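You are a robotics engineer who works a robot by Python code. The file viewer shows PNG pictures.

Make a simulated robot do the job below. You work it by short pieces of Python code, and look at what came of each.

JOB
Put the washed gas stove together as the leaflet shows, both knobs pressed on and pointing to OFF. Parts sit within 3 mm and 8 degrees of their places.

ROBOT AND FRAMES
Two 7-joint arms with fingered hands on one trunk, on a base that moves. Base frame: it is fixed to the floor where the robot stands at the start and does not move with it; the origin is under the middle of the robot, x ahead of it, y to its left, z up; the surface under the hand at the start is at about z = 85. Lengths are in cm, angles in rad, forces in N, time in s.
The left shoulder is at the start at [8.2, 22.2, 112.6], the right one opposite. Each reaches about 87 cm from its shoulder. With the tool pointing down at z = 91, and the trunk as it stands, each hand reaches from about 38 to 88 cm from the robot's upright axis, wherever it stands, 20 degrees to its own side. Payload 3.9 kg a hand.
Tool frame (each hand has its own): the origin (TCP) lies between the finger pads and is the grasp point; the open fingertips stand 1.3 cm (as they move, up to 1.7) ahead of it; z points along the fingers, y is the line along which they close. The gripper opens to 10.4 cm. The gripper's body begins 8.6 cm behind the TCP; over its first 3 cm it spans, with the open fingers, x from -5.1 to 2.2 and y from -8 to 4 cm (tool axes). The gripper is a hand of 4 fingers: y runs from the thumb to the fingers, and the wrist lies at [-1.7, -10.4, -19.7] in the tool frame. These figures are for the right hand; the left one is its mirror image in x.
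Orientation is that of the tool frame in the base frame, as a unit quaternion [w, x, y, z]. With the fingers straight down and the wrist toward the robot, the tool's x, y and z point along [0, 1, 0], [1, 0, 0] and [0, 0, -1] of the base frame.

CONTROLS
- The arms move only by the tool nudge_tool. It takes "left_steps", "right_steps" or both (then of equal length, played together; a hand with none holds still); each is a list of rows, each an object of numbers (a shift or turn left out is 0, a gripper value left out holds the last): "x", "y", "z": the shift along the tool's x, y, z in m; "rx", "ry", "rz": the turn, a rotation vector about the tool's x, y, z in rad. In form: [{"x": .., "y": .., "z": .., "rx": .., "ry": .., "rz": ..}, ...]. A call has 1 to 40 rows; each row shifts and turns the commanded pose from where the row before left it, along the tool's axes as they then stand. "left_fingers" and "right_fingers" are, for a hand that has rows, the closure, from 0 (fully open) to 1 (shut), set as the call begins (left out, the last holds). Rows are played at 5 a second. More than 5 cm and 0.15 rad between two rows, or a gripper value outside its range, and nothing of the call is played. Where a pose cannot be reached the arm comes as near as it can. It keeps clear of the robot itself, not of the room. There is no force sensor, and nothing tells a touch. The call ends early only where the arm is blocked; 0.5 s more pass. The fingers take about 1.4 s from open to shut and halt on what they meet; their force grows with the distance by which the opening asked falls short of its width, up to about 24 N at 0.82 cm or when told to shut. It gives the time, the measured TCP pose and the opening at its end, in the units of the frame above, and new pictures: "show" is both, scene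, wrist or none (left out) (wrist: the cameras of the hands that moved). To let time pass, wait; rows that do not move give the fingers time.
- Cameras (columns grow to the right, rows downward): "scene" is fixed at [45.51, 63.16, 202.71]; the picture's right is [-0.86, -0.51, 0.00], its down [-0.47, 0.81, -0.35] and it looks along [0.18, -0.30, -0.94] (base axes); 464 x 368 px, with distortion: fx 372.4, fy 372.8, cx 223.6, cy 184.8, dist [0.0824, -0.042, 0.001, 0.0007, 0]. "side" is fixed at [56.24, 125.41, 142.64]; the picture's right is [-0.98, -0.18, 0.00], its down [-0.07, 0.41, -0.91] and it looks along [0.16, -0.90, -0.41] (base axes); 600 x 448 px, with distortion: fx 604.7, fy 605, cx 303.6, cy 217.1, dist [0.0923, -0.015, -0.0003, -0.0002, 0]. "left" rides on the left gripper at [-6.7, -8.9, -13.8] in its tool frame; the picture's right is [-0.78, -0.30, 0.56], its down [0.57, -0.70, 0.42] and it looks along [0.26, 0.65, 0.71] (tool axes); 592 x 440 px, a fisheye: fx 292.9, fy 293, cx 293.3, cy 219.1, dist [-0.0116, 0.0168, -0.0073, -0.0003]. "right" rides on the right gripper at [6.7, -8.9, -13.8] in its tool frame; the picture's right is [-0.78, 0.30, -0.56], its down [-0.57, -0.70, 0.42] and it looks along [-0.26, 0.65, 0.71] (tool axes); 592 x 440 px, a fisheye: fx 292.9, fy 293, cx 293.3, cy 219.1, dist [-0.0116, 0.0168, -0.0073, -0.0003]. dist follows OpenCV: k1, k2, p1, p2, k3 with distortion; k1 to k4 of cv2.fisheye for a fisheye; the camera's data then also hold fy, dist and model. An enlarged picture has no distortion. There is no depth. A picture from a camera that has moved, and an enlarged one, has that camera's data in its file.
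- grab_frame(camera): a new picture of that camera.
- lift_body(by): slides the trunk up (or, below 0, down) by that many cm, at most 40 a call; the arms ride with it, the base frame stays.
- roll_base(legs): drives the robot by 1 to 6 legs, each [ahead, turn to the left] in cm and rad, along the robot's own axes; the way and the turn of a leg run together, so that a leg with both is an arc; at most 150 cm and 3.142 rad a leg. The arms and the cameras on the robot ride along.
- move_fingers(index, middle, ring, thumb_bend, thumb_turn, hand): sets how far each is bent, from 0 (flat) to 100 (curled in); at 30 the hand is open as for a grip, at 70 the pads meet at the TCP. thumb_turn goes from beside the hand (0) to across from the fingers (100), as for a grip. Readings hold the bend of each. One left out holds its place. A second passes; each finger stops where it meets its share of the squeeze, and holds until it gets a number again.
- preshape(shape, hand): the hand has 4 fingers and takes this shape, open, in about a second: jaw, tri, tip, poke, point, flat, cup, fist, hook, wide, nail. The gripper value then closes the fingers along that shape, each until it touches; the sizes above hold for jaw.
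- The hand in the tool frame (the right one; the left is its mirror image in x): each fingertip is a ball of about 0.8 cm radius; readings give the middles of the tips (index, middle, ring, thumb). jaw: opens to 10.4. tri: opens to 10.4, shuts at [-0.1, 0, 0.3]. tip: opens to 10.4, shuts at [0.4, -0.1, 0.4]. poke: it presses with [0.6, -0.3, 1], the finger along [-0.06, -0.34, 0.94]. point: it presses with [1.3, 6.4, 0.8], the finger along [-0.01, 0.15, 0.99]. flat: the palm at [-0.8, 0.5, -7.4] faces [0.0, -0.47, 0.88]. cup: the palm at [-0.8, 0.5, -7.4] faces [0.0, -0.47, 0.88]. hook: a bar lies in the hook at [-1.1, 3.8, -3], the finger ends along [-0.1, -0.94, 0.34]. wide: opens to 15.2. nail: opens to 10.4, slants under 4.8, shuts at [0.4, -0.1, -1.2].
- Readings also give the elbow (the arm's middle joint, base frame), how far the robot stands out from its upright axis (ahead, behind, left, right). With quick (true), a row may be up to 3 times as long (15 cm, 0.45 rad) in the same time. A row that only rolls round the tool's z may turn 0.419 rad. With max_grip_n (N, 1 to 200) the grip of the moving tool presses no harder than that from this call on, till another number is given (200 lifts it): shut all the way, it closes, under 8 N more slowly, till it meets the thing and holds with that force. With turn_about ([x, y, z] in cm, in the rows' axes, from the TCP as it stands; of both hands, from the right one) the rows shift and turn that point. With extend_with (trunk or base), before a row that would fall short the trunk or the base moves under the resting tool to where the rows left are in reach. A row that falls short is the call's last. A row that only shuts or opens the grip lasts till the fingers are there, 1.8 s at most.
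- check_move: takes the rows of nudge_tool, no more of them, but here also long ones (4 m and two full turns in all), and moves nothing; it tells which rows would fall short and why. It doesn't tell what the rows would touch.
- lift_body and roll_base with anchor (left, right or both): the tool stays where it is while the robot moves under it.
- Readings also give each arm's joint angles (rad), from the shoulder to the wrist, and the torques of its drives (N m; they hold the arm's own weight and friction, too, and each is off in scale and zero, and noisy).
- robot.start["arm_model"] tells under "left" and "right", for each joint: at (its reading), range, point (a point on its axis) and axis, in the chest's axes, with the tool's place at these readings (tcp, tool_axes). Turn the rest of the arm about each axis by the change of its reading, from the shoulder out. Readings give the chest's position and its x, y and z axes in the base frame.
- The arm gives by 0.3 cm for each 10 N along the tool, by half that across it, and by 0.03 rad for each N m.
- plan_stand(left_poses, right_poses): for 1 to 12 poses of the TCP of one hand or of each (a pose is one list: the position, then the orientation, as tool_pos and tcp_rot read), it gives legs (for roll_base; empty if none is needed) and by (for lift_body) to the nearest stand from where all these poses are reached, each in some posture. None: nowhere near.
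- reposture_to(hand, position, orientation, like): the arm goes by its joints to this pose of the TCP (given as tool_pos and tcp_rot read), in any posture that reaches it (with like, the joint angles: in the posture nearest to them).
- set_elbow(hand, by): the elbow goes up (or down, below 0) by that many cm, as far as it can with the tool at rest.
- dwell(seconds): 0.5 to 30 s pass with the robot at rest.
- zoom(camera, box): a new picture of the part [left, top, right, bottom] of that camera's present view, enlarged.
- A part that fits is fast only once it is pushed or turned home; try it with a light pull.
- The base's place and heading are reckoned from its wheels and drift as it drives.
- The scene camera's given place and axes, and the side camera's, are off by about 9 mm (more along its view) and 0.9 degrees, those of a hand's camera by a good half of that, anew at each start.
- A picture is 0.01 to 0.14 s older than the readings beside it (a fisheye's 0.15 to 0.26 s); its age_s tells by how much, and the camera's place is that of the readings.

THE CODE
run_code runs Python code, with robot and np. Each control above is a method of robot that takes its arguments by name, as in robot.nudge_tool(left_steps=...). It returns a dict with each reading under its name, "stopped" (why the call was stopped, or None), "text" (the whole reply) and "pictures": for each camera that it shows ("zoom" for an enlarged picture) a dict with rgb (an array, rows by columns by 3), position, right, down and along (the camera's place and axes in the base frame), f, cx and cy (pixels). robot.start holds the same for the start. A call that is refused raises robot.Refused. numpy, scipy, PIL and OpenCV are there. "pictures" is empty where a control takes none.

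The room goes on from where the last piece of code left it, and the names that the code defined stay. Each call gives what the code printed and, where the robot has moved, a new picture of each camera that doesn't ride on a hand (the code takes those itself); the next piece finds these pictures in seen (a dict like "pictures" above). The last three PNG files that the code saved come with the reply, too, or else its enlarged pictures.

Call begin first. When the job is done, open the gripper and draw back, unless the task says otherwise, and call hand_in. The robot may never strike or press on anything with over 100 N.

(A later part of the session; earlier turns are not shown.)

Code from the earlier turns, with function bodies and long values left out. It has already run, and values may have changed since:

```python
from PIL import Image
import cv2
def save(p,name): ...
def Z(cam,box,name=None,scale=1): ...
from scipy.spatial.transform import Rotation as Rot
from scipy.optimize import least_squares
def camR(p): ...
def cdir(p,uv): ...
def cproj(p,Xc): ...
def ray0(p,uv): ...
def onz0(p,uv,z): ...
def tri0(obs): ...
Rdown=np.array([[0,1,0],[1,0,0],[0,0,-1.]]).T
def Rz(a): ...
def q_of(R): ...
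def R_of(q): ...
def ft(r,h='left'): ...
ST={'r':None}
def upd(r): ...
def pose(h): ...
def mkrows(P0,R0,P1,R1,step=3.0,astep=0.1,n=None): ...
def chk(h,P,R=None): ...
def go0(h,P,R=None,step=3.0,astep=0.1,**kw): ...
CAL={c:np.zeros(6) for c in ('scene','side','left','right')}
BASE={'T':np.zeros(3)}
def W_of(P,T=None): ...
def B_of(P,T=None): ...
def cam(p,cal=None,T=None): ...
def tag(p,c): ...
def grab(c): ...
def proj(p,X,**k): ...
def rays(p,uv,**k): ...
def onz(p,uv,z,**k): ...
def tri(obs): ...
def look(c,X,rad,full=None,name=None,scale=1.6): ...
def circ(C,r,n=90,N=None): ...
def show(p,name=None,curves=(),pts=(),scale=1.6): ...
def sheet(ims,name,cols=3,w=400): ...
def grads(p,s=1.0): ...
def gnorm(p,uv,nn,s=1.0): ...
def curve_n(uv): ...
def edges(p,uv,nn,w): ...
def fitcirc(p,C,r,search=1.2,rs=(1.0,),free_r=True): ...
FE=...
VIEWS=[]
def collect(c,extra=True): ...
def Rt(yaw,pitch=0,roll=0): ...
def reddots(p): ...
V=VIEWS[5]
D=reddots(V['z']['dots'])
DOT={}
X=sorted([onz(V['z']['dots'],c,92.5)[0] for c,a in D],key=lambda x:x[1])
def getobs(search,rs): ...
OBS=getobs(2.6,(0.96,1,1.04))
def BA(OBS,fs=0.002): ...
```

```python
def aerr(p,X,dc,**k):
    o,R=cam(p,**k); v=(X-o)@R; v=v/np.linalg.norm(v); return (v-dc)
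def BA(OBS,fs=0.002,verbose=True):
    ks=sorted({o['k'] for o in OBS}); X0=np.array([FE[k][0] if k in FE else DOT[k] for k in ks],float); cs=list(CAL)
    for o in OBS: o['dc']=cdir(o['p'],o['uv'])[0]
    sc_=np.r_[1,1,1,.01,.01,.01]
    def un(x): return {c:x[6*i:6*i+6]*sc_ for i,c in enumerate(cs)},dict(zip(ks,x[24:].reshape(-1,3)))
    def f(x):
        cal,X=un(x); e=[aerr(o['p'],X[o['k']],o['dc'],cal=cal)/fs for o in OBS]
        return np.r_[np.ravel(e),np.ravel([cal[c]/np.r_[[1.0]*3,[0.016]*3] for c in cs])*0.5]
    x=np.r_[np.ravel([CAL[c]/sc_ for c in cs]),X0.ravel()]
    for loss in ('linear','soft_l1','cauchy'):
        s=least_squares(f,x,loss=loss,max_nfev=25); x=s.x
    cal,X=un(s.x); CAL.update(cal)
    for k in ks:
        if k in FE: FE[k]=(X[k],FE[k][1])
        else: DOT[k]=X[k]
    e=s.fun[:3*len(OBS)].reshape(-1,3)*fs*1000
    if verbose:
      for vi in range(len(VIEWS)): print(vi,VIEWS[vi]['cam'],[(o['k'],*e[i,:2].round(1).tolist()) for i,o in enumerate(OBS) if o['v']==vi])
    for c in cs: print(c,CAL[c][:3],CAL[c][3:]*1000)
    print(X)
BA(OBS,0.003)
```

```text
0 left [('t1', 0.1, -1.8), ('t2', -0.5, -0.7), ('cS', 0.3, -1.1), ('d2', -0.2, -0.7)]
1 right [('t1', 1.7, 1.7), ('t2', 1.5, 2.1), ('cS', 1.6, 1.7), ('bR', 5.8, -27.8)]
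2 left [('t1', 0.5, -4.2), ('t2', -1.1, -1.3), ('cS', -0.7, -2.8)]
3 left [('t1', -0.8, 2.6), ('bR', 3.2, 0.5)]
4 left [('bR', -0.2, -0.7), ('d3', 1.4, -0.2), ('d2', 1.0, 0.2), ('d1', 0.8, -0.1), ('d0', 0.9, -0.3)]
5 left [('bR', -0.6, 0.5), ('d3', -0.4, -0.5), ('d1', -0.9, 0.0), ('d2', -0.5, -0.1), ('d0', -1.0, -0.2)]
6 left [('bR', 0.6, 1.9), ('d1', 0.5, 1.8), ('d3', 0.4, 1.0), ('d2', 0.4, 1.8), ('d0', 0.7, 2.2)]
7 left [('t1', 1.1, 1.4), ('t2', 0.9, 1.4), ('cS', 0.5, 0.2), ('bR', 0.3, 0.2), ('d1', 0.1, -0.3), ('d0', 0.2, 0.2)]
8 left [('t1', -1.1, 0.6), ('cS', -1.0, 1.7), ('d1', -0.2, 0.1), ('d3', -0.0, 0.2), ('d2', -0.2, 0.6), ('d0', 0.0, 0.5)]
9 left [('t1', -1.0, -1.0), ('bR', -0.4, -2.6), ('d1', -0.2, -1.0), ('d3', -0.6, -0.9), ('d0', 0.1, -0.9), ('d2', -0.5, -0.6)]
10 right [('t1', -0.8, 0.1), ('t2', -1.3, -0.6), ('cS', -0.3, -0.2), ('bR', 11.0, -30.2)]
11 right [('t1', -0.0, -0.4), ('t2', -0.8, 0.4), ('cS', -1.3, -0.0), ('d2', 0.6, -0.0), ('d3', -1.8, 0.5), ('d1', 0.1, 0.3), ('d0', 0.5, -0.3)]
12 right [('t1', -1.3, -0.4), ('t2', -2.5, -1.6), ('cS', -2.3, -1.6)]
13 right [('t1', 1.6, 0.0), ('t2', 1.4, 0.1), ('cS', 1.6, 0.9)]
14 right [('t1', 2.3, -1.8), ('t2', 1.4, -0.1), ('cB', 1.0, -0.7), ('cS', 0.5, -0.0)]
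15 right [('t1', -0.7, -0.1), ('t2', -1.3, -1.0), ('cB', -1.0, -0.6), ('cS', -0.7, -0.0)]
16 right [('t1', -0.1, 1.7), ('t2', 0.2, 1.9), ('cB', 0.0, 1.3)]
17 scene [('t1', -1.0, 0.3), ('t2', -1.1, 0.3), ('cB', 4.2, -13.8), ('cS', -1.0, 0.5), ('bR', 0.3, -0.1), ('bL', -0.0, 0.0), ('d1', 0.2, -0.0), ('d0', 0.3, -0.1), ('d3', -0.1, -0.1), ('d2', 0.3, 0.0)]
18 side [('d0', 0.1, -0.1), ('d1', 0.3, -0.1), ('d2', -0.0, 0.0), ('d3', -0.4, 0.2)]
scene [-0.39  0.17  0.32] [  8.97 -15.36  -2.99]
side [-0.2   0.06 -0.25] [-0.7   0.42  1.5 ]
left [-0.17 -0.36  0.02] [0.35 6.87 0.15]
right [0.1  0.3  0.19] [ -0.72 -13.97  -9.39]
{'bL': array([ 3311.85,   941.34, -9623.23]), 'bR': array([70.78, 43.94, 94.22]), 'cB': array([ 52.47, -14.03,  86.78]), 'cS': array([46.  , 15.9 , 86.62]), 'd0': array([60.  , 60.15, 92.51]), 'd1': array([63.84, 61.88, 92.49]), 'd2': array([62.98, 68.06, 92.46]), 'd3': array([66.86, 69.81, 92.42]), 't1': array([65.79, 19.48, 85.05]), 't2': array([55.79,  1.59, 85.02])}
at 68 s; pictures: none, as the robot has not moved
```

```python
FE['bL']=(onz(VIEWS[17]['full'],[(101,289)],94.2)[0],2.23)
print(FE['bL'])
OBS=getobs(1.0,(1,))
print([(o['v'],o['k'],round(o['r'],2),round(o['q'],2)) for o in OBS if o['r']])
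BA(OBS,0.002)
sheet([show(VIEWS[v]['z'][k],curves=[circ(*FE[k])],scale=1) for v,k in [(17,'bL'),(18,'bL'),(4,'bL'),(5,'bL'),(18,'bR'),(18,'cB'),(18,'cS'),(18,'t2')]],'a.png',4,350)
```

```text
(array([81.7 , 72.81, 94.2 ]), 2.23)
[(0, 't1', np.float64(2.49), np.float64(0.7)), (0, 't2', np.float64(2.53), np.float64(1.0)), (0, 'cS', np.float64(1.91), np.float64(1.0)), (0, 'bR', np.float64(2.2), np.float64(1.0)), (1, 't1', np.float64(2.53), np.float64(1.0)), (1, 't2', np.float64(2.5), np.float64(0.85)), (1, 'cS', np.float64(1.92), np.float64(0.96)), (1, 'bR', np.float64(2.31), np.float64(0.65)), (2, 't1', np.float64(2.53), np.float64(1.0)), (2, 't2', np.float64(2.54), np.float64(1.0)), (2, 'cS', np.float64(1.92), np.float64(0.99)), (3, 't1', np.float64(2.55), np.float64(1.0)), (3, 'bR', np.float64(2.22), np.float64(1.0)), (4, 'bR', np.float64(2.23), np.float64(1.0)), (5, 'bR', np.float64(2.23), np.float64(1.0)), (6, 'bR', np.float64(2.22), np.float64(1.0)), (7, 't1', np.float64(2.53), np.float64(1.0)), (7, 't2', np.float64(2.53), np.float64(0.97)), (7, 'cS', np.float64(1.91), np.float64(0.95)), (7, 'bR', np.float64(2.21), np.float64(0.99)), (8, 't1', np.float64(2.52), np.float64(0.98)), (8, 'cS', np.float64(1.91), np.float64(1.0)), (8, 'bR', np.float64(2.2), np.float64(0.88)), (9, 't1', np.float64(2.53), np.float64(1.0)), (9, 'bR', np.float64(2.21), np.float64(1.0)), (10, 't1', np.float64(2.47), np.float64(0.88)), (10, 't2', np.float64(2.53), np.float64(1.0)), (10, 'cS', np.float64(1.91), np.float64(1.0)), (10, 'bR', np.float64(2.31), np.float64(0.8)), (11, 't1', np.float64(2.52), np.float64(1.0)), (11, 't2', np.float64(2.52), np.float64(1.0)), (11, 'cS', np.float64(1.91), np.float64(1.0)), (11, 'bR', np.float64(2.21), np.float64(0.84)), (12, 't1', np.float64(2.53), np.float64(1.0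)), (12, 't2', np.float64(2.5), np.float64(0.77)), (12, 'cS', np.float64(1.92), np.float64(1.0)), (12, 'bR', np.float64(2.22), np.float64(1.0)), (12, 'bL', np.float64(2.15), np.float64(0.64)), (13, 't1', np.float64(2.52), np.float64(1.0)), (13, 't2', np.float64(2.52), np.float64(0.92)), (13, 'cS', np.float64(1.91), np.float64(1.0)), (14, 't1', np.float64(2.51), np.float64(0.98)), (14, 't2', np.float64(2.52), np.float64(1.0)), (14, 'cS', np.float64(1.91), np.float64(1.0)), (15, 't1', np.float64(2.52), np.float64(1.0)), (15, 't2', np.float64(2.49), np.float64(0.87)), (15, 'cS', np.float64(1.91), np.float64(1.0)), (16, 't1', np.float64(2.52), np.float64(0.98)), (16, 't2', np.float64(2.53), np.float64(1.0)), (16, 'bR', np.float64(2.27), np.float64(0.78)), (17, 't1', np.float64(2.53), np.float64(1.0)), (17, 't2', np.float64(2.53), np.float64(0.93)), (17, 'cS', np.float64(1.91), np.float64(1.0)), (17, 'bR', np.float64(2.22), np.float64(1.0)), (17, 'bL', np.float64(2.23), np.float64(1.0)), (18, 't2', np.float64(2.53), np.float64(0.91)), (18, 'cS', np.float64(1.92), np.float64(0.88)), (18, 'bL', np.float64(2.23), np.float64(1.0))]
0 left [('t1', 0.1, -1.5), ('t2', -0.6, -0.7), ('cS', 0.5, -1.4), ('bR', 0.0, -3.5), ('d2', -0.1, -0.5)]
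1 right [('t1', 1.4, 1.7), ('t2', 1.1, 2.2), ('cS', 1.4, 1.6), ('bR', -0.8, -10.3)]
2 left [('t1', 0.5, -4.5), ('t2', -1.3, -1.0), ('cS', -0.8, -3.0)]
3 left [('t1', -0.6, 2.1), ('bR', 3.6, 1.0)]
4 left [('bR', -0.3, -0.6), ('d3', 1.1, -0.2), ('d2', 0.8, 0.3), ('d1', 0.6, -0.1), ('d0', 0.7, -0.3)]
5 left [('bR', -0.9, 0.9), ('d3', -0.3, -0.4), ('d1', -0.9, 0.1), ('d2', -0.4, -0.1), ('d0', -1.0, -0.0)]
6 left [('bR', 0.9, 1.9), ('d1', 0.6, 1.8), ('d3', 0.5, 1.1), ('d2', 0.5, 1.8), ('d0', 0.8, 2.1)]
7 left [('t1', 1.2, 0.8), ('t2', 0.6, 1.2), ('cS', 0.7, 0.9), ('bR', 0.9, -0.1), ('d1', 0.2, -0.1), ('d0', 0.3, 0.2)]
8 left [('t1', -0.8, 0.3), ('cS', -0.9, 1.8), ('bR', -1.1, -1.3), ('d1', -0.1, 0.3), ('d3', -0.0, 0.4), ('d2', -0.2, 0.8), ('d0', 0.2, 0.7)]
9 left [('t1', -1.0, -0.6), ('bR', -0.4, -2.4), ('d1', -0.3, -1.3), ('d3', -0.6, -1.1), ('d0', -0.0, -1.1), ('d2', -0.5, -0.9)]
10 right [('t1', -0.6, -1.4), ('t2', -1.2, -0.7), ('cS', -0.2, -0.4), ('bR', -0.5, 0.4)]
11 right [('t1', -0.1, -0.2), ('t2', -0.9, 0.2), ('cS', -1.0, 0.1), ('bR', 1.2, -1.0), ('d2', 0.7, -0.1), ('d3', -1.9, 0.5), ('d1', 0.2, 0.3), ('d0', 0.6, -0.4)]
12 right [('t1', -1.3, -0.3), ('t2', -3.2, -1.9), ('cS', -2.1, -1.6), ('bR', 0.2, 0.3), ('bL', 0.5, -0.6)]
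13 right [('t1', 1.5, 0.0), ('t2', 1.5, 0.1), ('cS', 1.5, 0.9)]
14 right [('t1', 1.9, -0.4), ('t2', 1.5, 0.3), ('cS', 0.8, -0.2)]
15 right [('t1', -0.6, -0.2), ('t2', -1.7, -0.3), ('cS', -0.8, -0.5)]
16 right [('t1', -0.4, 1.7), ('t2', 0.0, 2.5), ('bR', -0.3, 0.6)]
17 scene [('t1', -0.2, -0.3), ('t2', -0.1, -0.1), ('cS', -0.0, 0.5), ('bR', 0.1, -0.5), ('bL', 0.6, 0.0), ('d1', -0.0, 0.1), ('d0', 0.1, 0.1), ('d3', -0.3, -0.0), ('d2', 0.0, 0.2)]
18 side [('t2', -0.1, -0.3), ('cS', 0.2, 0.7), ('bL', 0.3, 0.5), ('d0', 0.1, -0.3), ('d1', 0.1, -0.5), ('d2', -0.0, -0.0), ('d3', -0.6, 0.0)]
scene [-0.23 -0.03  0.64] [  6.83 -17.29  -4.6 ]
side [-0.63 -0.08  0.44] [-4.92  5.74 -3.14]
left [-0.15 -0.37  0.04] [-0.09  6.51  0.85]
right [0.01 0.36 0.14] [  0.89 -11.56  -9.55]
{'bL': array([81.76, 73.05, 93.81]), 'bR': array([70.79, 43.95, 94.14]), 'cS': array([46.01, 15.89, 86.56]), 'd0': array([59.99, 60.15, 92.51]), 'd1': array([63.82, 61.88, 92.5 ]), 'd2': array([62.96, 68.04, 92.49]), 'd3': array([66.83, 69.78, 92.45]), 't1': array([65.8 , 19.47, 85.04]), 't2': array([55.81,  1.59, 84.92])}
at 68 s; pictures: a.png
```

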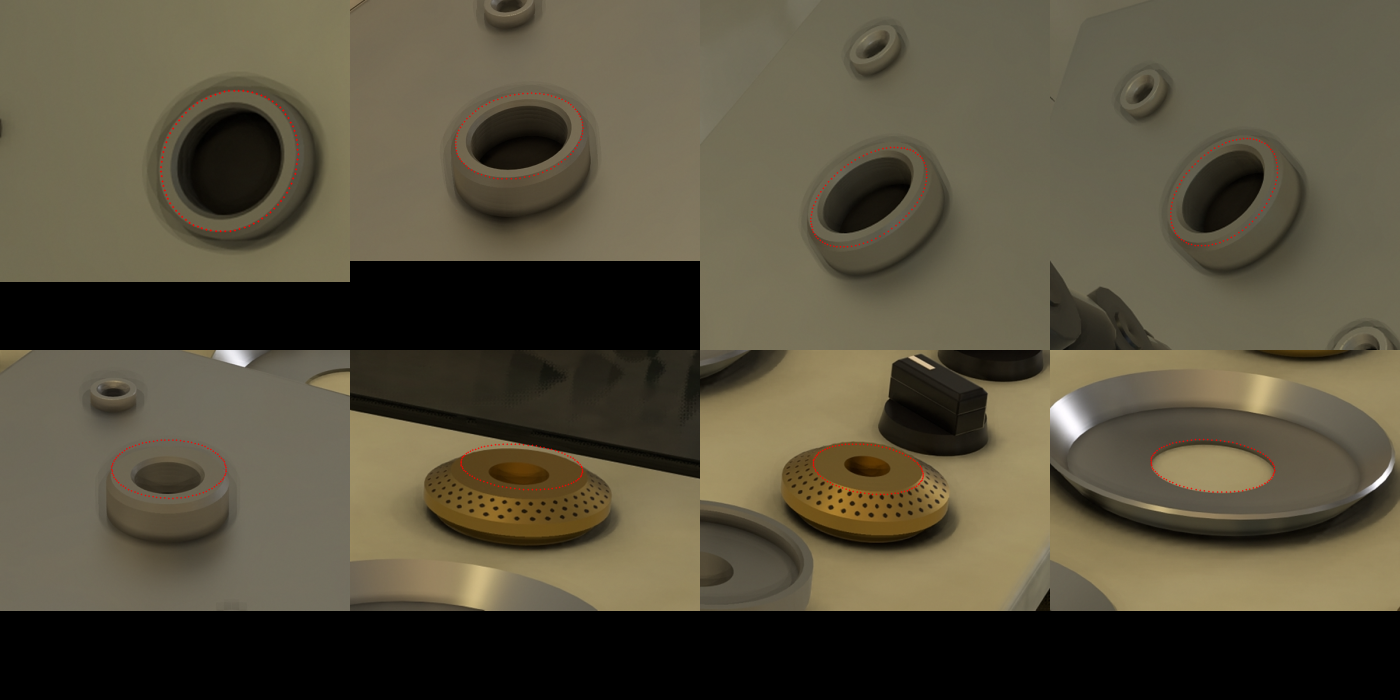

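```python
YAW=-0.3605
ev=np.array([np.cos(YAW),np.sin(YAW),0]); eu=np.array([-np.sin(YAW),np.cos(YAW),0]); ez=np.array([0,0,1.])
scf=VIEWS[17]['full']; sdf=VIEWS[18]['full']
sk=onz(scf,[(193,195),(160,219),(188,251),(221,226),(109,257),(70,286),(93,325),(134,294)],93.1)
print(sk)
ims=[]
for i,x in enumerate(sk):
    for v in (17,18):
        p=look(VIEWS[v]['cam'],x,2.2,VIEWS[v]['full']); VIEWS[v]['z']['s%d'%i]=p
        o=fitcirc(p,x,0.9,0.8,rs=(0.9,0.95,1,1.05,1.1)); print(i,v,o['C'],round(o['r'],3),round(o['q'],2)); ims.append(show(p,curves=[circ(o['C'],o['r'],40)],scale=1))
sheet(ims,'a.png',4,330)
```

```text
[[74.87 36.26 93.1 ]
 [79.31 47.81 93.1 ]
 [66.76 51.58 93.1 ]
 [62.32 40.24 93.1 ]
 [85.54 64.68 93.1 ]
 [89.96 76.61 93.1 ]
 [78.01 81.35 93.1 ]
 [73.22 69.31 93.1 ]]
0 17 [74.55 35.63 93.1 ] 0.941 0.89
0 18 [74.53 36.12 93.1 ] 0.974 0.84
1 17 [79.14 47.81 93.1 ] 0.942 0.95
1 18 [79.1  48.23 93.1 ] 0.97 0.87
2 17 [66.94 52.39 93.1 ] 0.951 0.99
2 18 [66.97 52.63 93.1 ] 0.972 0.96
3 17 [62.36 40.21 93.1 ] 0.949 0.88
3 18 [62.22 40.51 93.1 ] 0.811 0.41
4 17 [85.49 64.66 93.1 ] 0.955 0.98
4 18 [85.41 65.01 93.1 ] 0.969 0.92
5 17 [90.11 76.87 93.1 ] 0.976 1.0
5 18 [89.98 77.15 93.1 ] 0.968 0.85
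6 17 [77.92 81.46 93.1 ] 0.978 1.0
Traceback (most recent call last):
  File "code15", line 11, in <module>
    o=fitcirc(p,x,0.9,0.8,rs=(0.9,0.95,1,1.05,1.1)); print(i,v,o['C'],round(o['r'],3),round(o['q'],2)); ims.append(show(p,curves=[circ(o['C'],o['r'],40)],scale=1))
  File "code9", line 80, in fitcirc
    o,R=cam(p); pxcm=p['f']/((C-o)@R)[2]; sg=max(1.0,round(st*pxcm*0.7))
        ~~~^^^
  File "code9", line 10, in cam
    c=(CAL if cal is None else cal)[p['cam']]; R=p['R0']
                                    ~^^^^^^^
TypeError: 'NoneType' object is not subscriptable
at 77 s; pictures: 221_zoom.png, 222_zoom.png, 223_zoom.png
```

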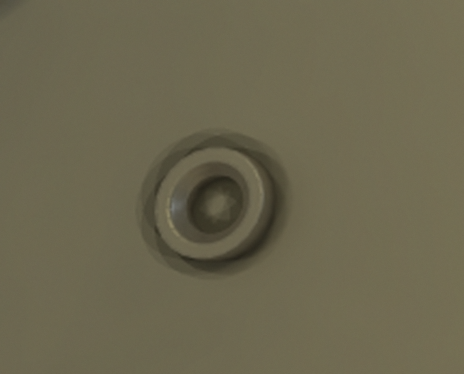

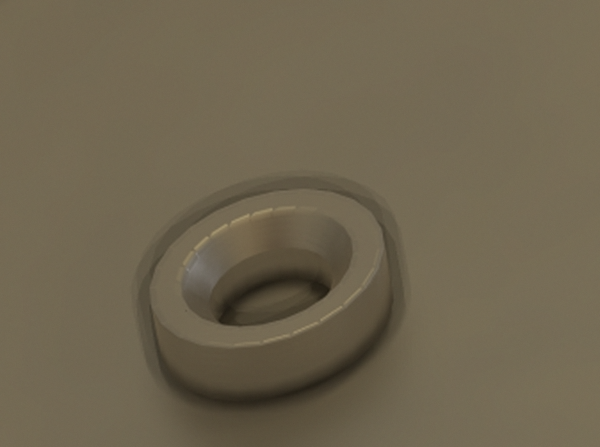

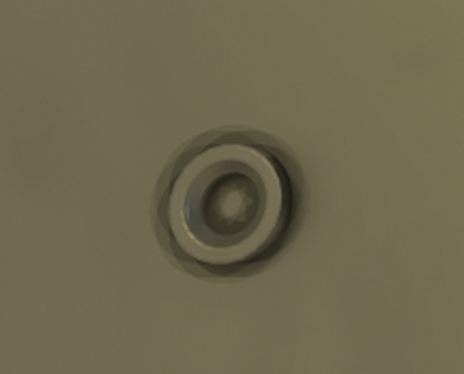

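```python
VIEWS[18]['z']={k:p for k,p in VIEWS[18]['z'].items() if p is not None}
for i in (7,):
    for v in (17,18):
        p=look(VIEWS[v]['cam'],sk[i],2.2,VIEWS[v]['full'])
        if p is not None: VIEWS[v]['z']['s%d'%i]=p
def sockets(C,z=93.0,r=9.2): return [np.r_[C[:2],z]+r*(np.cos(a)*ev+np.sin(a)*eu) for a in np.radians([-45,45,135,225])]
for i,x in enumerate(sockets(FE['bR'][0])+sockets(FE['bL'][0])): FE['s%d'%i]=(x,0.95)
FE['cB']=(np.array([52.45,-13.95,86.6]),2.4)
o=fitcirc(VIEWS[17]['z']['cB'],FE['cB'][0],2.4,0.6,rs=np.arange(0.85,1.2,0.02)); print(o['C'],o['r'],o['q']); FE['cB']=(o['C'],o['r'])
FE['bL']=(np.r_[FE['bL'][0][:2],94.0],2.23); FE['bR']=(np.r_[FE['bR'][0][:2],94.0],2.22)
def getobs2(search):
    O=[]
    for vi,V in enumerate(VIEWS):
        for k,p in V['z'].items():
            if k=='dots':
                for c,a in reddots(p):
                    x=onz(p,c,DOT['d0'][2])[0]; kk=min(DOT,key=lambda j:np.linalg.norm(DOT[j]-x))
                    if np.linalg.norm(DOT[kk]-x)<1: O.append(dict(v=vi,k=kk,p=p,uv=c,q=1,r=0))
            else:
                best=None
                for se in (search,search*0.6,search*1.4):
                    o=fitcirc(p,*FE[k],se)
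                    if o and abs(o['r']-FE[k][1])<0.035 and (best is None or o['q']>best['q']): best=o
                    if best and best['q']>0.95: break
                if best and best['q']>0.85: best.update(v=vi,k=k); O.append(best)
    return O
OBS=getobs2(0.6); print(len(OBS))
def BA2(OBS,fs=0.0004):
    ks=sorted({o['k'] for o in OBS}); X0=np.array([FE[k][0] if k in FE else DOT[k] for k in ks],float); cs=list(CAL); nv=17
    for o in OBS: o['dc']=cdir(o['p'],o['uv'])[0]
    sc_=np.r_[1,1,1,.01,.01,.01]; sv=np.r_[.05,.05,.05,.0012,.0012,.0012]
    def un(x): return {c:x[6*i:6*i+6]*sc_ for i,c in enumerate(cs)},x[24:24+6*nv].reshape(nv,6),dict(zip(ks,x[24+6*nv:].reshape(-1,3)))
    def f(x):
        cal,nu,X=un(x); e=[]; cc={}
        for o in OBS:
            v=o['v'];c=o['p']['cam']
            if v not in cc: cc[v]=cam(o['p'],cal={c:cal[c]+(nu[v]*sv if v<nv else 0)})
            oo,R=cc[v]; w=(X[o['k']]-oo)@R; e.append((w/np.linalg.norm(w)-o['dc'])/(fs if v<nv else fs/2))
        g=[]
        for pre in 'dbst':
            z=np.array([X[k][2] for k in ks if k[0]==pre]); g+=list((z-z.mean())/0.01)
        return np.r_[np.ravel(e),g,nu.ravel(),np.ravel([cal[c]/np.r_[[1.0]*3,[0.016]*3] for c in cs])]
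    x=np.r_[np.ravel([CAL[c]/sc_ for c in cs]),np.zeros(6*nv),X0.ravel()]
    for loss in ('linear','soft_l1'):
        s=least_squares(f,x,loss=loss,max_nfev=15,f_scale=2); x=s.x
    cal,nu,X=un(s.x); CAL.update(cal)
    for k in ks:
        if k in FE: FE[k]=(X[k],FE[k][1])
        else: DOT[k]=X[k]
    e=s.fun[:3*len(OBS)].reshape(-1,3)*fs*1000
    print('rms mrad',np.sqrt((e**2).sum(1).mean()),[(o['v'],o['k'],e[i].round(1)) for i,o in enumerate(OBS) if np.linalg.norm(e[i])>0.9])
    print(nu)
    for c in cs: print(c,CAL[c][:3],CAL[c][3:]*1000)
    print(X)
BA2(OBS)
```

```text
[ 52.52 -13.98  86.6 ] 2.70025279855267 0.925
115
rms mrad 0.35922531354275794 [(11, 'd3', array([-2.3,  0.1, -1.9]))]
[[ 0.23 -1.35 -1.05  0.18 -0.44 -0.48]
 [-0.1   1.37  0.77 -1.1   0.63  0.55]
 [-0.08 -1.13  1.69  1.94 -0.07 -0.43]
 [ 0.93  0.77  0.21 -0.86  0.49 -0.47]
 [ 0.38 -0.37  1.15 -0.36  0.24 -0.4 ]
 [-0.18 -0.1   1.62  0.17 -0.63  0.94]
 [ 0.19  1.48 -0.69 -0.73  0.19  0.72]
 [-0.4   0.49 -2.01 -0.48  0.71  0.61]
 [-0.76  0.72 -0.05 -0.06 -0.38  0.17]
 [-0.29 -0.53 -0.76  0.66 -0.08 -0.56]
 [-1.23 -0.2   0.38  0.49 -0.81  0.04]
 [ 0.96 -0.21 -0.88  0.28  0.29  0.11]
 [-1.13  0.2   0.97  0.02 -0.18 -0.19]
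 [ 1.26  0.08 -0.68 -0.27  0.66 -0.81]
 [ 1.18 -1.11  0.19  0.43  0.72  0.71]
 [-0.54 -0.4  -0.45  0.43 -0.96  0.02]
 [-0.3   0.37 -0.26 -0.4  -0.47 -0.5 ]]
scene [-0.2   0.33  0.67] [ 10.08 -17.85  -3.8 ]
side [-0.46  0.23  0.47] [0.22 4.92 3.57]
left [ 0.03 -0.35  0.07] [1.53 2.63 0.97]
right [-0.04  0.26  0.21] [ -0.38 -12.03  -9.07]
{'bL': array([81.76, 73.04, 94.11]), 'bR': array([70.82, 43.99, 94.11]), 'cB': array([ 52.53, -13.91,  86.81]), 'cS': array([46.1 , 15.93, 86.77]), 'd0': array([60.04, 60.15, 92.56]), 'd1': array([63.86, 61.88, 92.56]), 'd2': array([63.01, 68.02, 92.56]), 'd3': array([66.83, 69.75, 92.56]), 's0': array([74.59, 35.63, 93.11]), 's1': array([79.18, 47.81, 93.11]), 's2': array([67.  , 52.4 , 93.11]), 's3': array([62.41, 40.23, 93.11]), 's4': array([85.54, 64.65, 93.11]), 's5': array([90.14, 76.84, 93.11]), 's6': array([77.96, 81.43, 93.11]), 's7': array([73.36, 69.24, 93.11]), 't1': array([65.8 , 19.52, 85.14]), 't2': array([55.83,  1.69, 85.13])}
at 79 s; pictures: 224_zoom.png, 225_zoom.png
```

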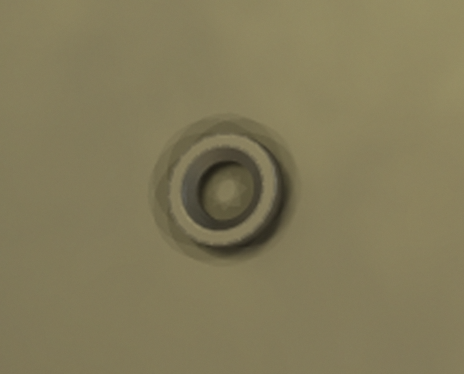

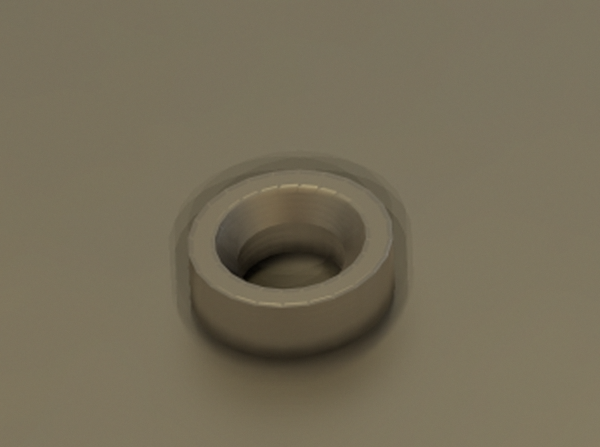

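```python
def rect(p,O,a,b,ar,br,ppc=60,grid=1.0,alpha=0.35):
    # resample on plane O + s*a + t*b ; image right = a, up = b
    s=np.arange(ar[0],ar[1],1/ppc); t=np.arange(br[1],br[0],-1/ppc); S,T=np.meshgrid(s,t)
    X=np.array(O,float)+S[...,None]*a+T[...,None]*b
    uv=proj(p,X.reshape(-1,3)).reshape(*S.shape,2).astype(np.float32)
    im=cv2.remap(p['rgb'],uv[...,0],uv[...,1],cv2.INTER_CUBIC)
    im=(255*(im/255.)**0.7).astype(np.uint8)
    if grid:
        g=im.copy()
        for v in np.arange(np.ceil(ar[0]/grid),ar[1]/grid)*grid:
            x=int(round((v-ar[0])*ppc)); cv2.line(g,(x,0),(x,im.shape[0]),(255,0,0) if abs(v)<1e-6 else (0,255,255),1); cv2.putText(im,'%g'%v,(x+2,12),0,0.4,(255,255,255),1)
        for v in np.arange(np.ceil(br[0]/grid),br[1]/grid)*grid:
            y=int(round((br[1]-v)*ppc)); cv2.line(g,(0,y),(im.shape[1],y),(255,0,0) if abs(v)<1e-6 else (0,255,255),1); cv2.putText(im,'%g'%v,(2,y-2),0,0.4,(255,255,255),1)
        im=cv2.addWeighted(im,1-alpha,g,alpha,0)
    return im
def prof(p,C,ar,br,ppc=60,**k):
    o,R=cam(p); d=np.array(C,float)-o; d[2]=0; d/=np.linalg.norm(d); a=np.cross(d,ez)
    return rect(p,C,a,ez,(-ar,ar),br,ppc,**k)
def top(p,C,ar,ppc=60,**k): return rect(p,C,-eu,ev,(-ar,ar),(-ar,ar),ppc,**k)
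def vst(ims,name):
    w=max(i.shape[1] for i in ims); Image.fromarray(np.vstack([np.pad(i,((0,4),(0,w-i.shape[1]),(0,0))) for i in ims])).save(name)
def hst(ims,name=None):
    h=max(i.shape[0] for i in ims); S=np.hstack([np.pad(i,((0,h-i.shape[0]),(0,4),(0,0))) for i in ims])
    if name: Image.fromarray(S).save(name)
    return S
ZT=85.0; ZS=92.55
scf=grab('scene'); sdf=grab('side')
PT={k:np.r_[FE[k][0][:2],ZT] for k in ('t1','t2','cB','cS')}
PT['bB']=np.r_[tri([(sdf,(424,267)),(scf,(272,209.5))])[0][:2],ZT]; PT['bS']=np.r_[tri([(sdf,(488,207)),(scf,(354,155.5))])[0][:2],ZT]
PT['k1']=np.r_[onz(scf,[(319.5,182)],86)[0][:2],ZT]; PT['k2']=np.r_[onz(scf,[(335.5,170)],86)[0][:2],ZT]
print(PT)
SZ={k:look('side',PT[k]+[0,0,1.5],9.5 if k[0]=='t' else 5,sdf) for k in PT}
CZ={k:look('scene',PT[k]+[0,0,1.5],9.5 if k[0]=='t' else 5,scf) for k in PT}
vst([prof(SZ['t2'],PT['t2'],9,(-3.5,4.5),70),hst([prof(SZ[k],PT[k],4.5,(-2,4),70) for k in ('cB','cS')])],'a.png')
vst([hst([prof(SZ[k],PT[k],4.5,(-1.5,6),70) for k in ('bB','bS')]),hst([prof(SZ[k],PT[k],4.5,(-1.5,5),70) for k in ('k1','k2')])],'b.png')
vst([hst([top(CZ[k],PT[k]+[0,0,3.5],4.5,70) for k in ('bB','bS')]),hst([top(CZ[k],PT[k]+[0,0,3],4,70) for k in ('k1','k2')])],'c.png')
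```

```text
{'t1': array([65.8 , 19.52, 85.  ]), 't2': array([55.83,  1.69, 85.  ]), 'cB': array([ 52.53, -13.91,  85.  ]), 'cS': array([46.1 , 15.93, 85.  ]), 'bB': array([51.98, 26.45, 85.  ]), 'bS': array([37.85, -3.86, 85.  ]), 'k1': array([43.18,  9.21, 85.  ]), 'k2': array([40.53,  2.64, 85.  ])}
at 85 s; pictures: a.png, b.png, c.png
```

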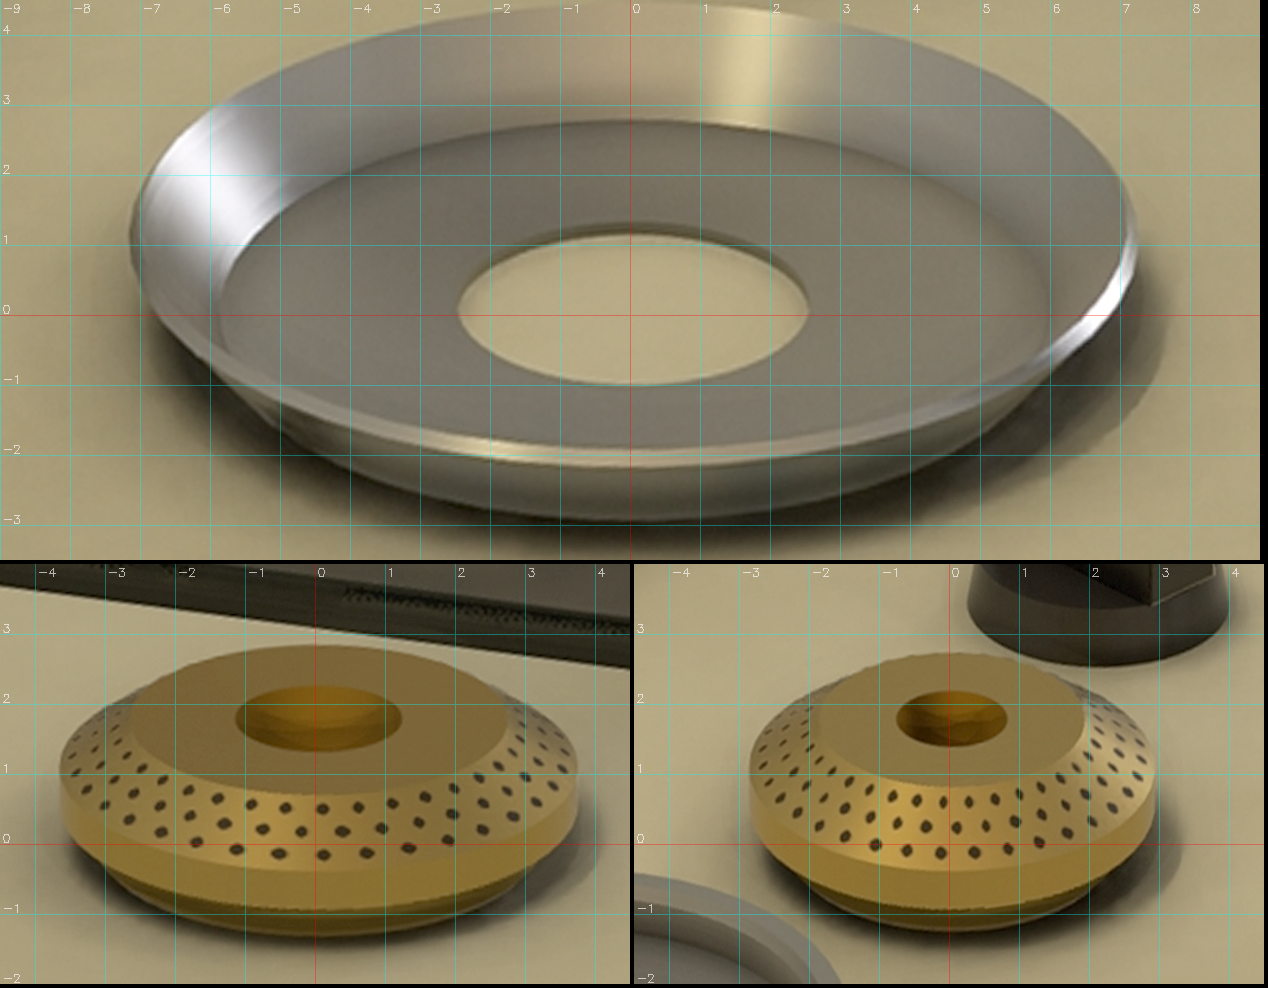

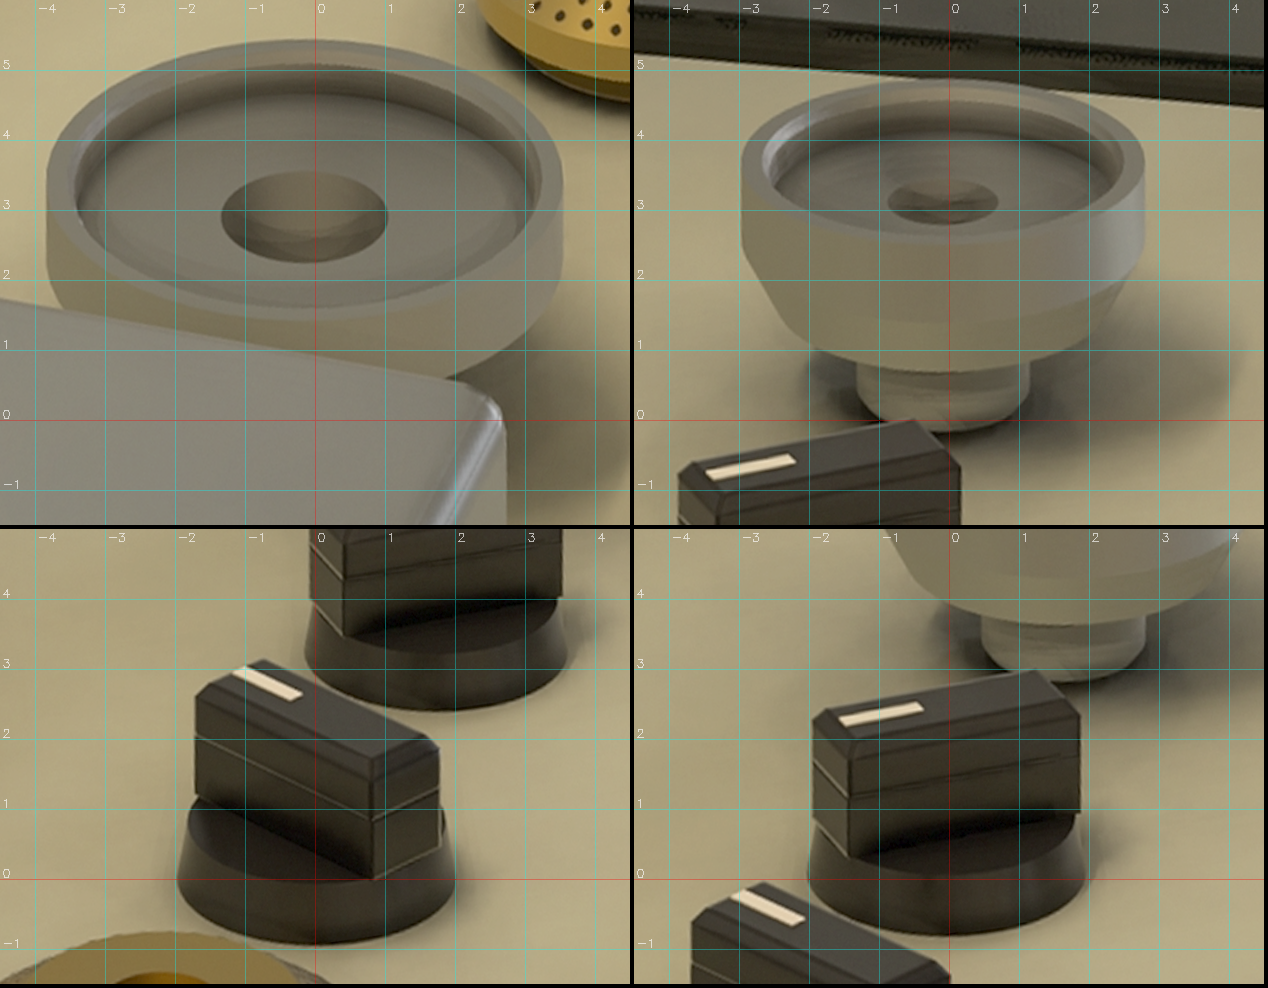

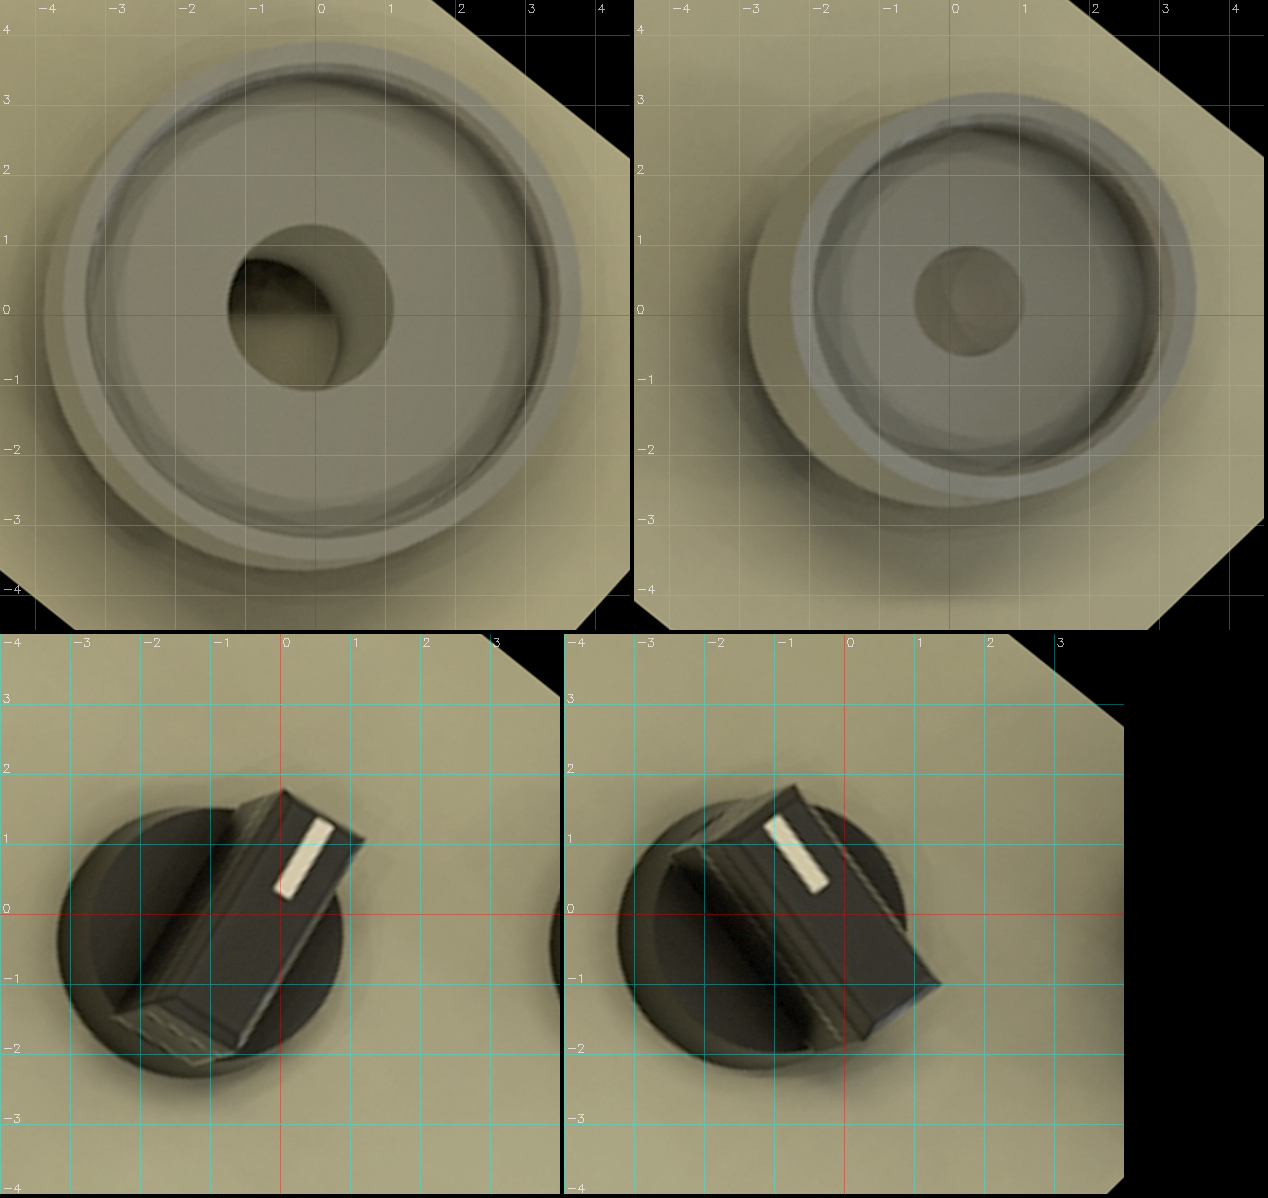

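```python
go0('left',[56,45,108],Rt(0.15)); 
def tips(h,world=True):
    P,R=pose(h); T=np.array(ST['r'][h+'_fingertips'])@R.T+P
    return W_of(T) if world else T
def hold(h,n=1,**kw): return upd(robot.nudge_tool(**{h+'_steps':[dict(x=0)]*n},**kw))
def sideprof(h,ar=11,br=(-3,9),ppc=50):
    P,R=pose(h); P=W_of(P); p=look('side',P+[0,0,3],ar+1)
    a=Rz(BASE['T'][2])@R[:,1]; b=-Rz(BASE['T'][2])@R[:,2]
    im=rect(p,P,-a,b,(-ar,ar),br,ppc)
    for t in tips(h):
        uv=proj(p,t); o,d=rays(p,uv); n=np.cross(a,b); x=o+d[0]*((P-o)@n)/(d[0]@n)-P
        cv2.circle(im,(int((-x@a+ar)*ppc),int((br[1]-x@b)*ppc)),int(0.8*ppc),(255,0,0),1)
    return im
ims=[]
upd(robot.preshape(shape='wide',hand='left')); upd(robot.dwell(seconds=0.5)); print(ft(ST['r'])); ims.append(sideprof('left'))
hold('left',3,left_fingers=0.08); print(ft(ST['r'])); ims.append(sideprof('left'))
vst(ims,'a.png')
ims=[]
upd(robot.preshape(shape='tri',hand='left')); print(ft(ST['r']))
for c in (0.3,0.45,0.87,1.0):
    hold('left',3,left_fingers=c); print(c,ft(ST['r'])); ims.append(sideprof('left',7,(-3,7),45))
vst([hst(ims[:2]),hst(ims[2:])],'b.png')
```

```text
([[-1.44, 8.3, -1.46], [1.1, 8.44, -1.39], [3.72, 8.34, -1.81], [0.03, -8.45, -1.42]], [14.0, 16.0, 13.0, 0.0, 96.0], 15.18)
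([[-1.44, 7.68, -0.89], [1.1, 7.82, -0.77], [3.73, 7.79, -1.12], [0.05, -7.82, -0.96]], [19.0, 20.0, 17.0, 0.0, 96.0], 13.94)
([[-1.26, 5.78, 0.29], [1.1, 6.04, 0.41], [2.99, -0.75, -5.01], [0.03, -6.05, 0.08]], [31.0, 30.0, 92.0, 36.0, 97.0], 9.61)
0.3 ([[-1.07, 4.39, 0.33], [1.09, 4.39, 0.41], [2.98, -0.74, -5.41], [-0.03, -4.51, 0.32]], [42.0, 42.0, 95.0, 42.0, 99.0], 7.27)
0.45 ([[-0.99, 3.68, 0.44], [1.05, 3.6, 0.4], [2.98, -0.74, -5.41], [-0.01, -3.74, 0.27]], [48.0, 48.0, 95.0, 48.0, 99.0], 5.69)
0.87 ([[-0.8, 1.51, 0.36], [1.06, 1.38, 0.36], [2.98, -0.74, -5.41], [0.0, -1.52, 0.23]], [65.0, 66.0, 95.0, 64.0, 100.0], 1.52)
1.0 ([[-0.65, 0.36, 0.39], [1.03, -0.01, 0.24], [2.99, -0.77, -5.87], [0.03, -0.38, 0.22]], [71.0, 72.0, 98.0, 71.0, 100.0], 0.0)
at 100 s; pictures: scene, side, a.png, b.png
```

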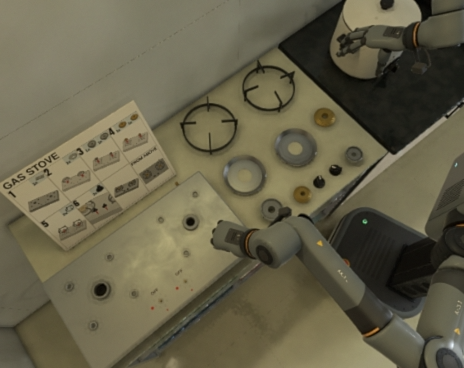

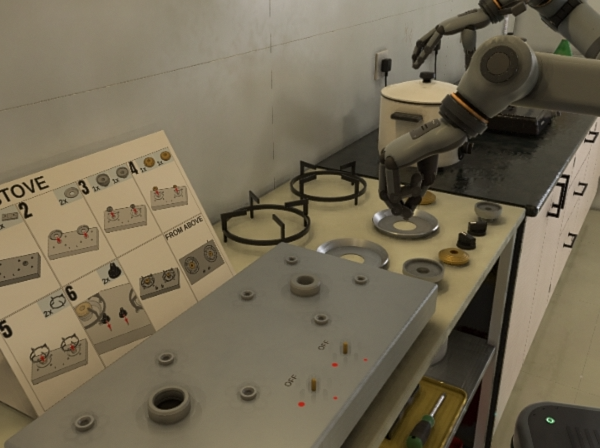

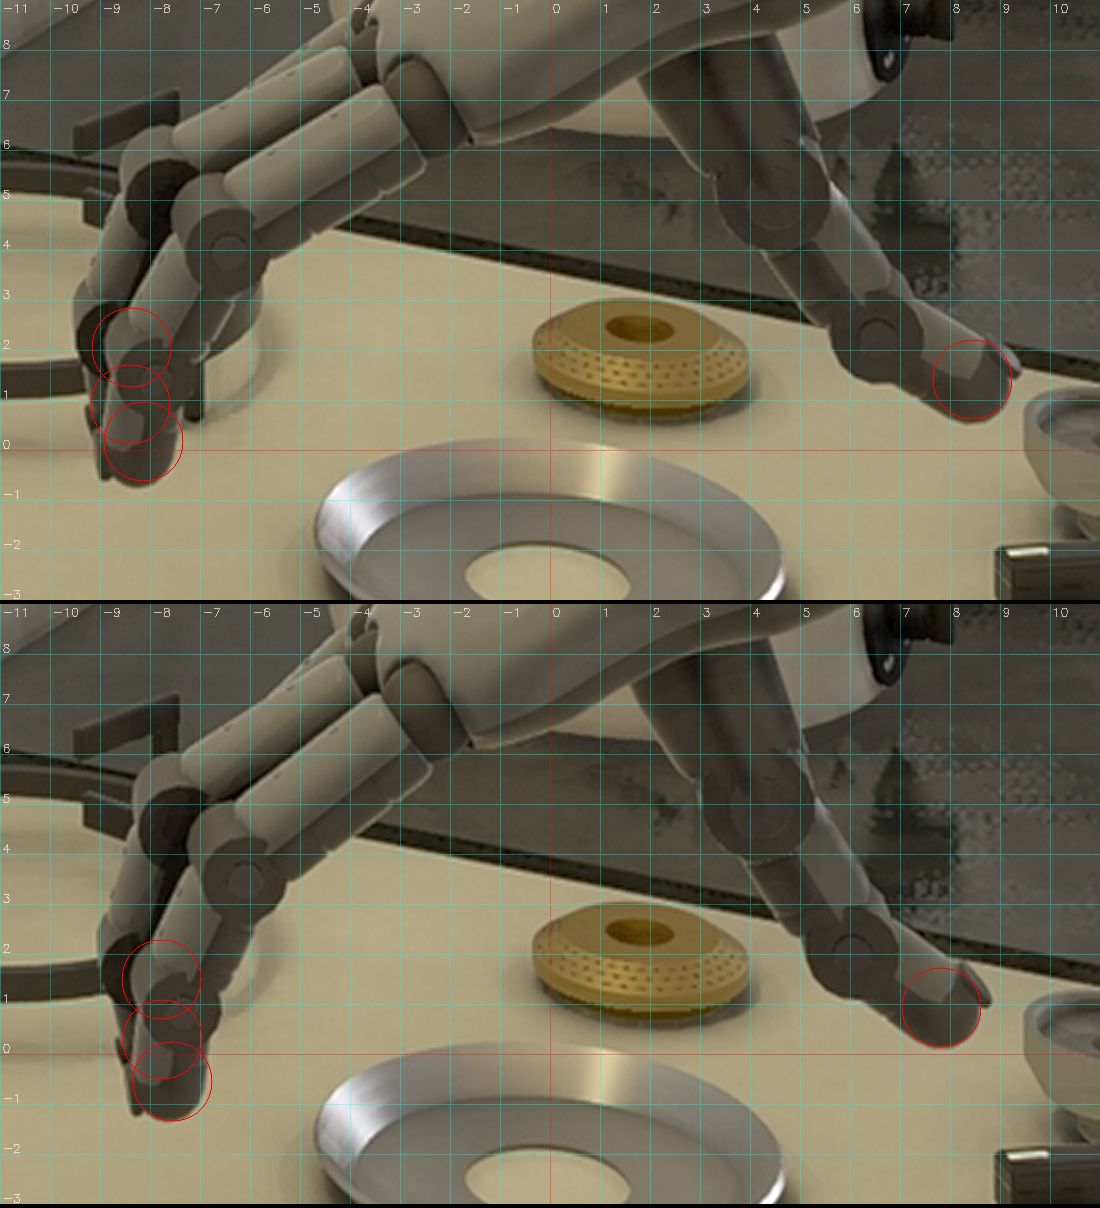

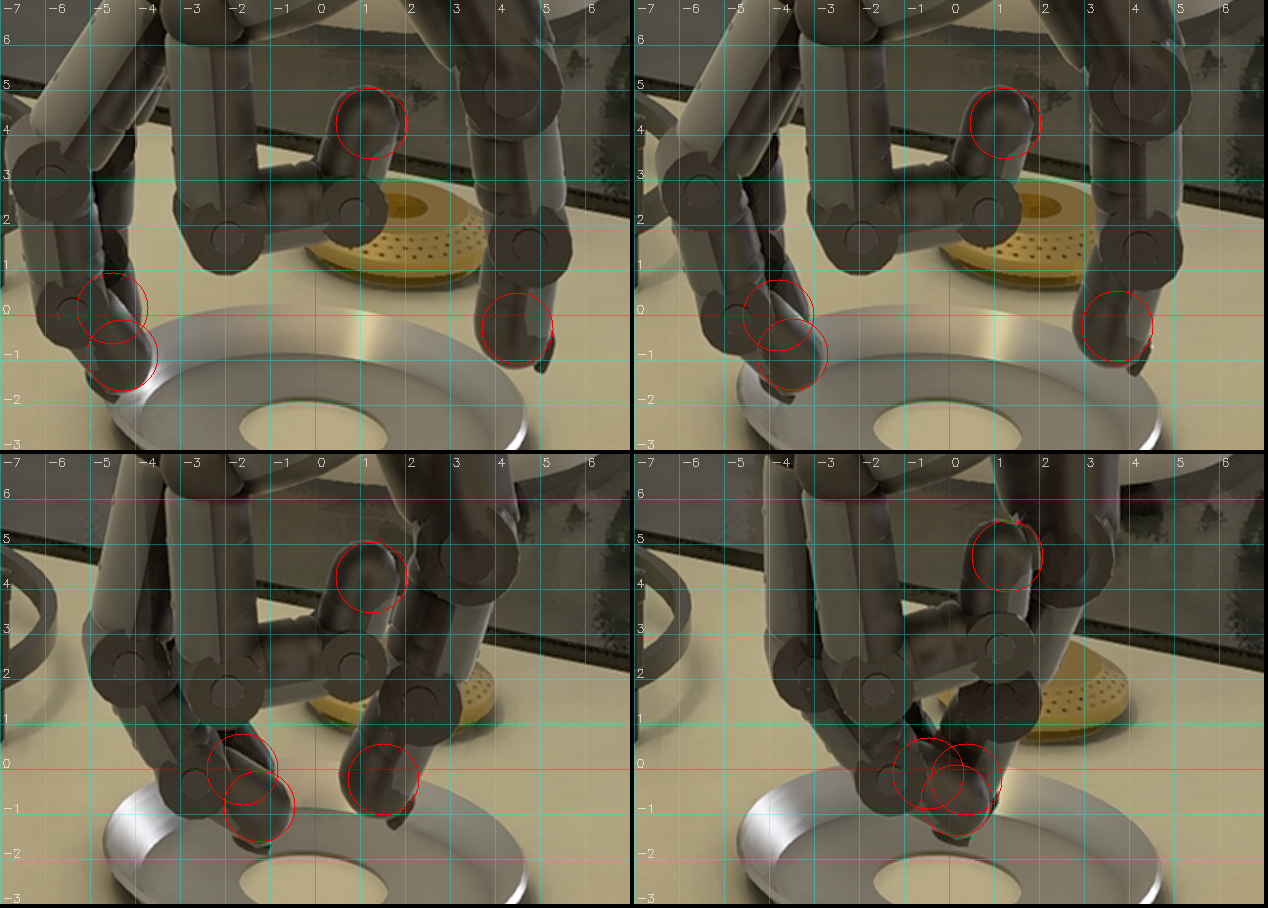

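```python
upd(robot.preshape(shape='tip',hand='left')); upd(robot.preshape(shape='tip',hand='right')); print(ft(ST['r']),ft(ST['r'],'right'))
go0('left',[38,58,118],Rt(0.3))
def uvz(X): X=np.atleast_2d(X); return np.c_[X@eu,X@ev,X[:,2]]
def XYZ(u,v,z): return u*eu+v*ev+z*ez
scf=grab('scene'); sdf=grab('side')
print('table corner',uvz(tri([(sdf,(526,209)),(scf,(388,152))])[0]),'back',uvz(onz(scf,[(275,47),(9,224)],85)))
print('floor corner',uvz(onz(scf,[(15,327),(30,367)],0)))
X,e=tri([(sdf,(550,420)),(scf,(365,221))]); print('led',X,e)
for z in (X[2],X[2]-10): print(onz(scf,[(320,250),(326,280),(360,208),(345,212),(415,314),(335,290)],z))
print('leaflet',uvz(tri([(sdf,(162,130)),(scf,(133,100))])[0]),uvz(onz(scf,[(176,176),(66,252)],85.5)))
print('cooker lid',uvz(tri([(sdf,(426,74)),(scf,(386,4))])[0]),'handle',uvz(onz(sdf,[(405,118)],100)))
G={'g1':np.r_[onz(scf,[(210,127)],88)[0][:2],ZT],'g2':np.r_[onz(scf,[(268.5,87.5)],88)[0][:2],ZT]}
GZ={k:(look('scene',G[k]+[0,0,3],12,scf),look('side',G[k]+[0,0,3],12,sdf)) for k in G}
hst([top(GZ[k][0],G[k]+[0,0,3.1],11,30) for k in G],'a.png')
vst([prof(GZ[k][1],G[k],11,(-4,10),50) for k in G],'b.png')
print(G)
```

```text
([[-1.24, 5.59, 0.41], [1.14, -0.43, -4.57], [3.0, -0.66, -5.39], [-0.01, -5.98, 0.05]], [32.0, 93.0, 95.0, 35.0, 98.0], 9.51) ([[1.14, 5.79, 0.29], [-1.14, -0.2, -4.37], [-2.98, -0.73, -4.95], [0.0, -6.02, 0.05]], [32.0, 92.0, 92.0, 30.0, 98.0], 9.82)
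off left [-0.11  0.04  0.37] 0.01 ["left joints allow a turn about the tool's z of: [1.396, -2.269]"]
table corner [[-2.11 30.98 84.88]] back [[ -1.71  88.73  85.  ]
 [110.86  88.96  85.  ]]
floor corner [[158.16  88.51   0.  ]
 [160.64  67.68   0.  ]]
led [ 14.46 -11.99  25.01] [0.11, 0.11]
[[ 26.79  11.76  25.01]
 [ 18.61  22.77  25.01]
 [ 19.2  -16.85  25.01]
 [ 24.52 -11.29  25.01]
 [-19.98  15.82  25.01]
 [ 13.35  24.66  25.01]]
[[ 25.72   8.84  15.01]
 [ 17.08  20.48  15.01]
 [ 17.71 -21.38  15.01]
 [ 23.32 -15.51  15.01]
 [-23.69  13.14  15.01]
 [ 11.52  22.47  15.01]]
leaflet [[ 59.09  84.6  111.5 ]] [[ 59.73  68.95  85.5 ]
 [101.26  69.54  85.5 ]]
cooker lid [[-23.02  65.01 109.3 ]] handle [[-10.92  65.61 100.  ]]
{'g1': array([84.71, 10.87, 85.  ]), 'g2': array([ 74.97, -13.55,  85.  ])}
at 105 s; pictures: scene, side, a.png, b.png
```

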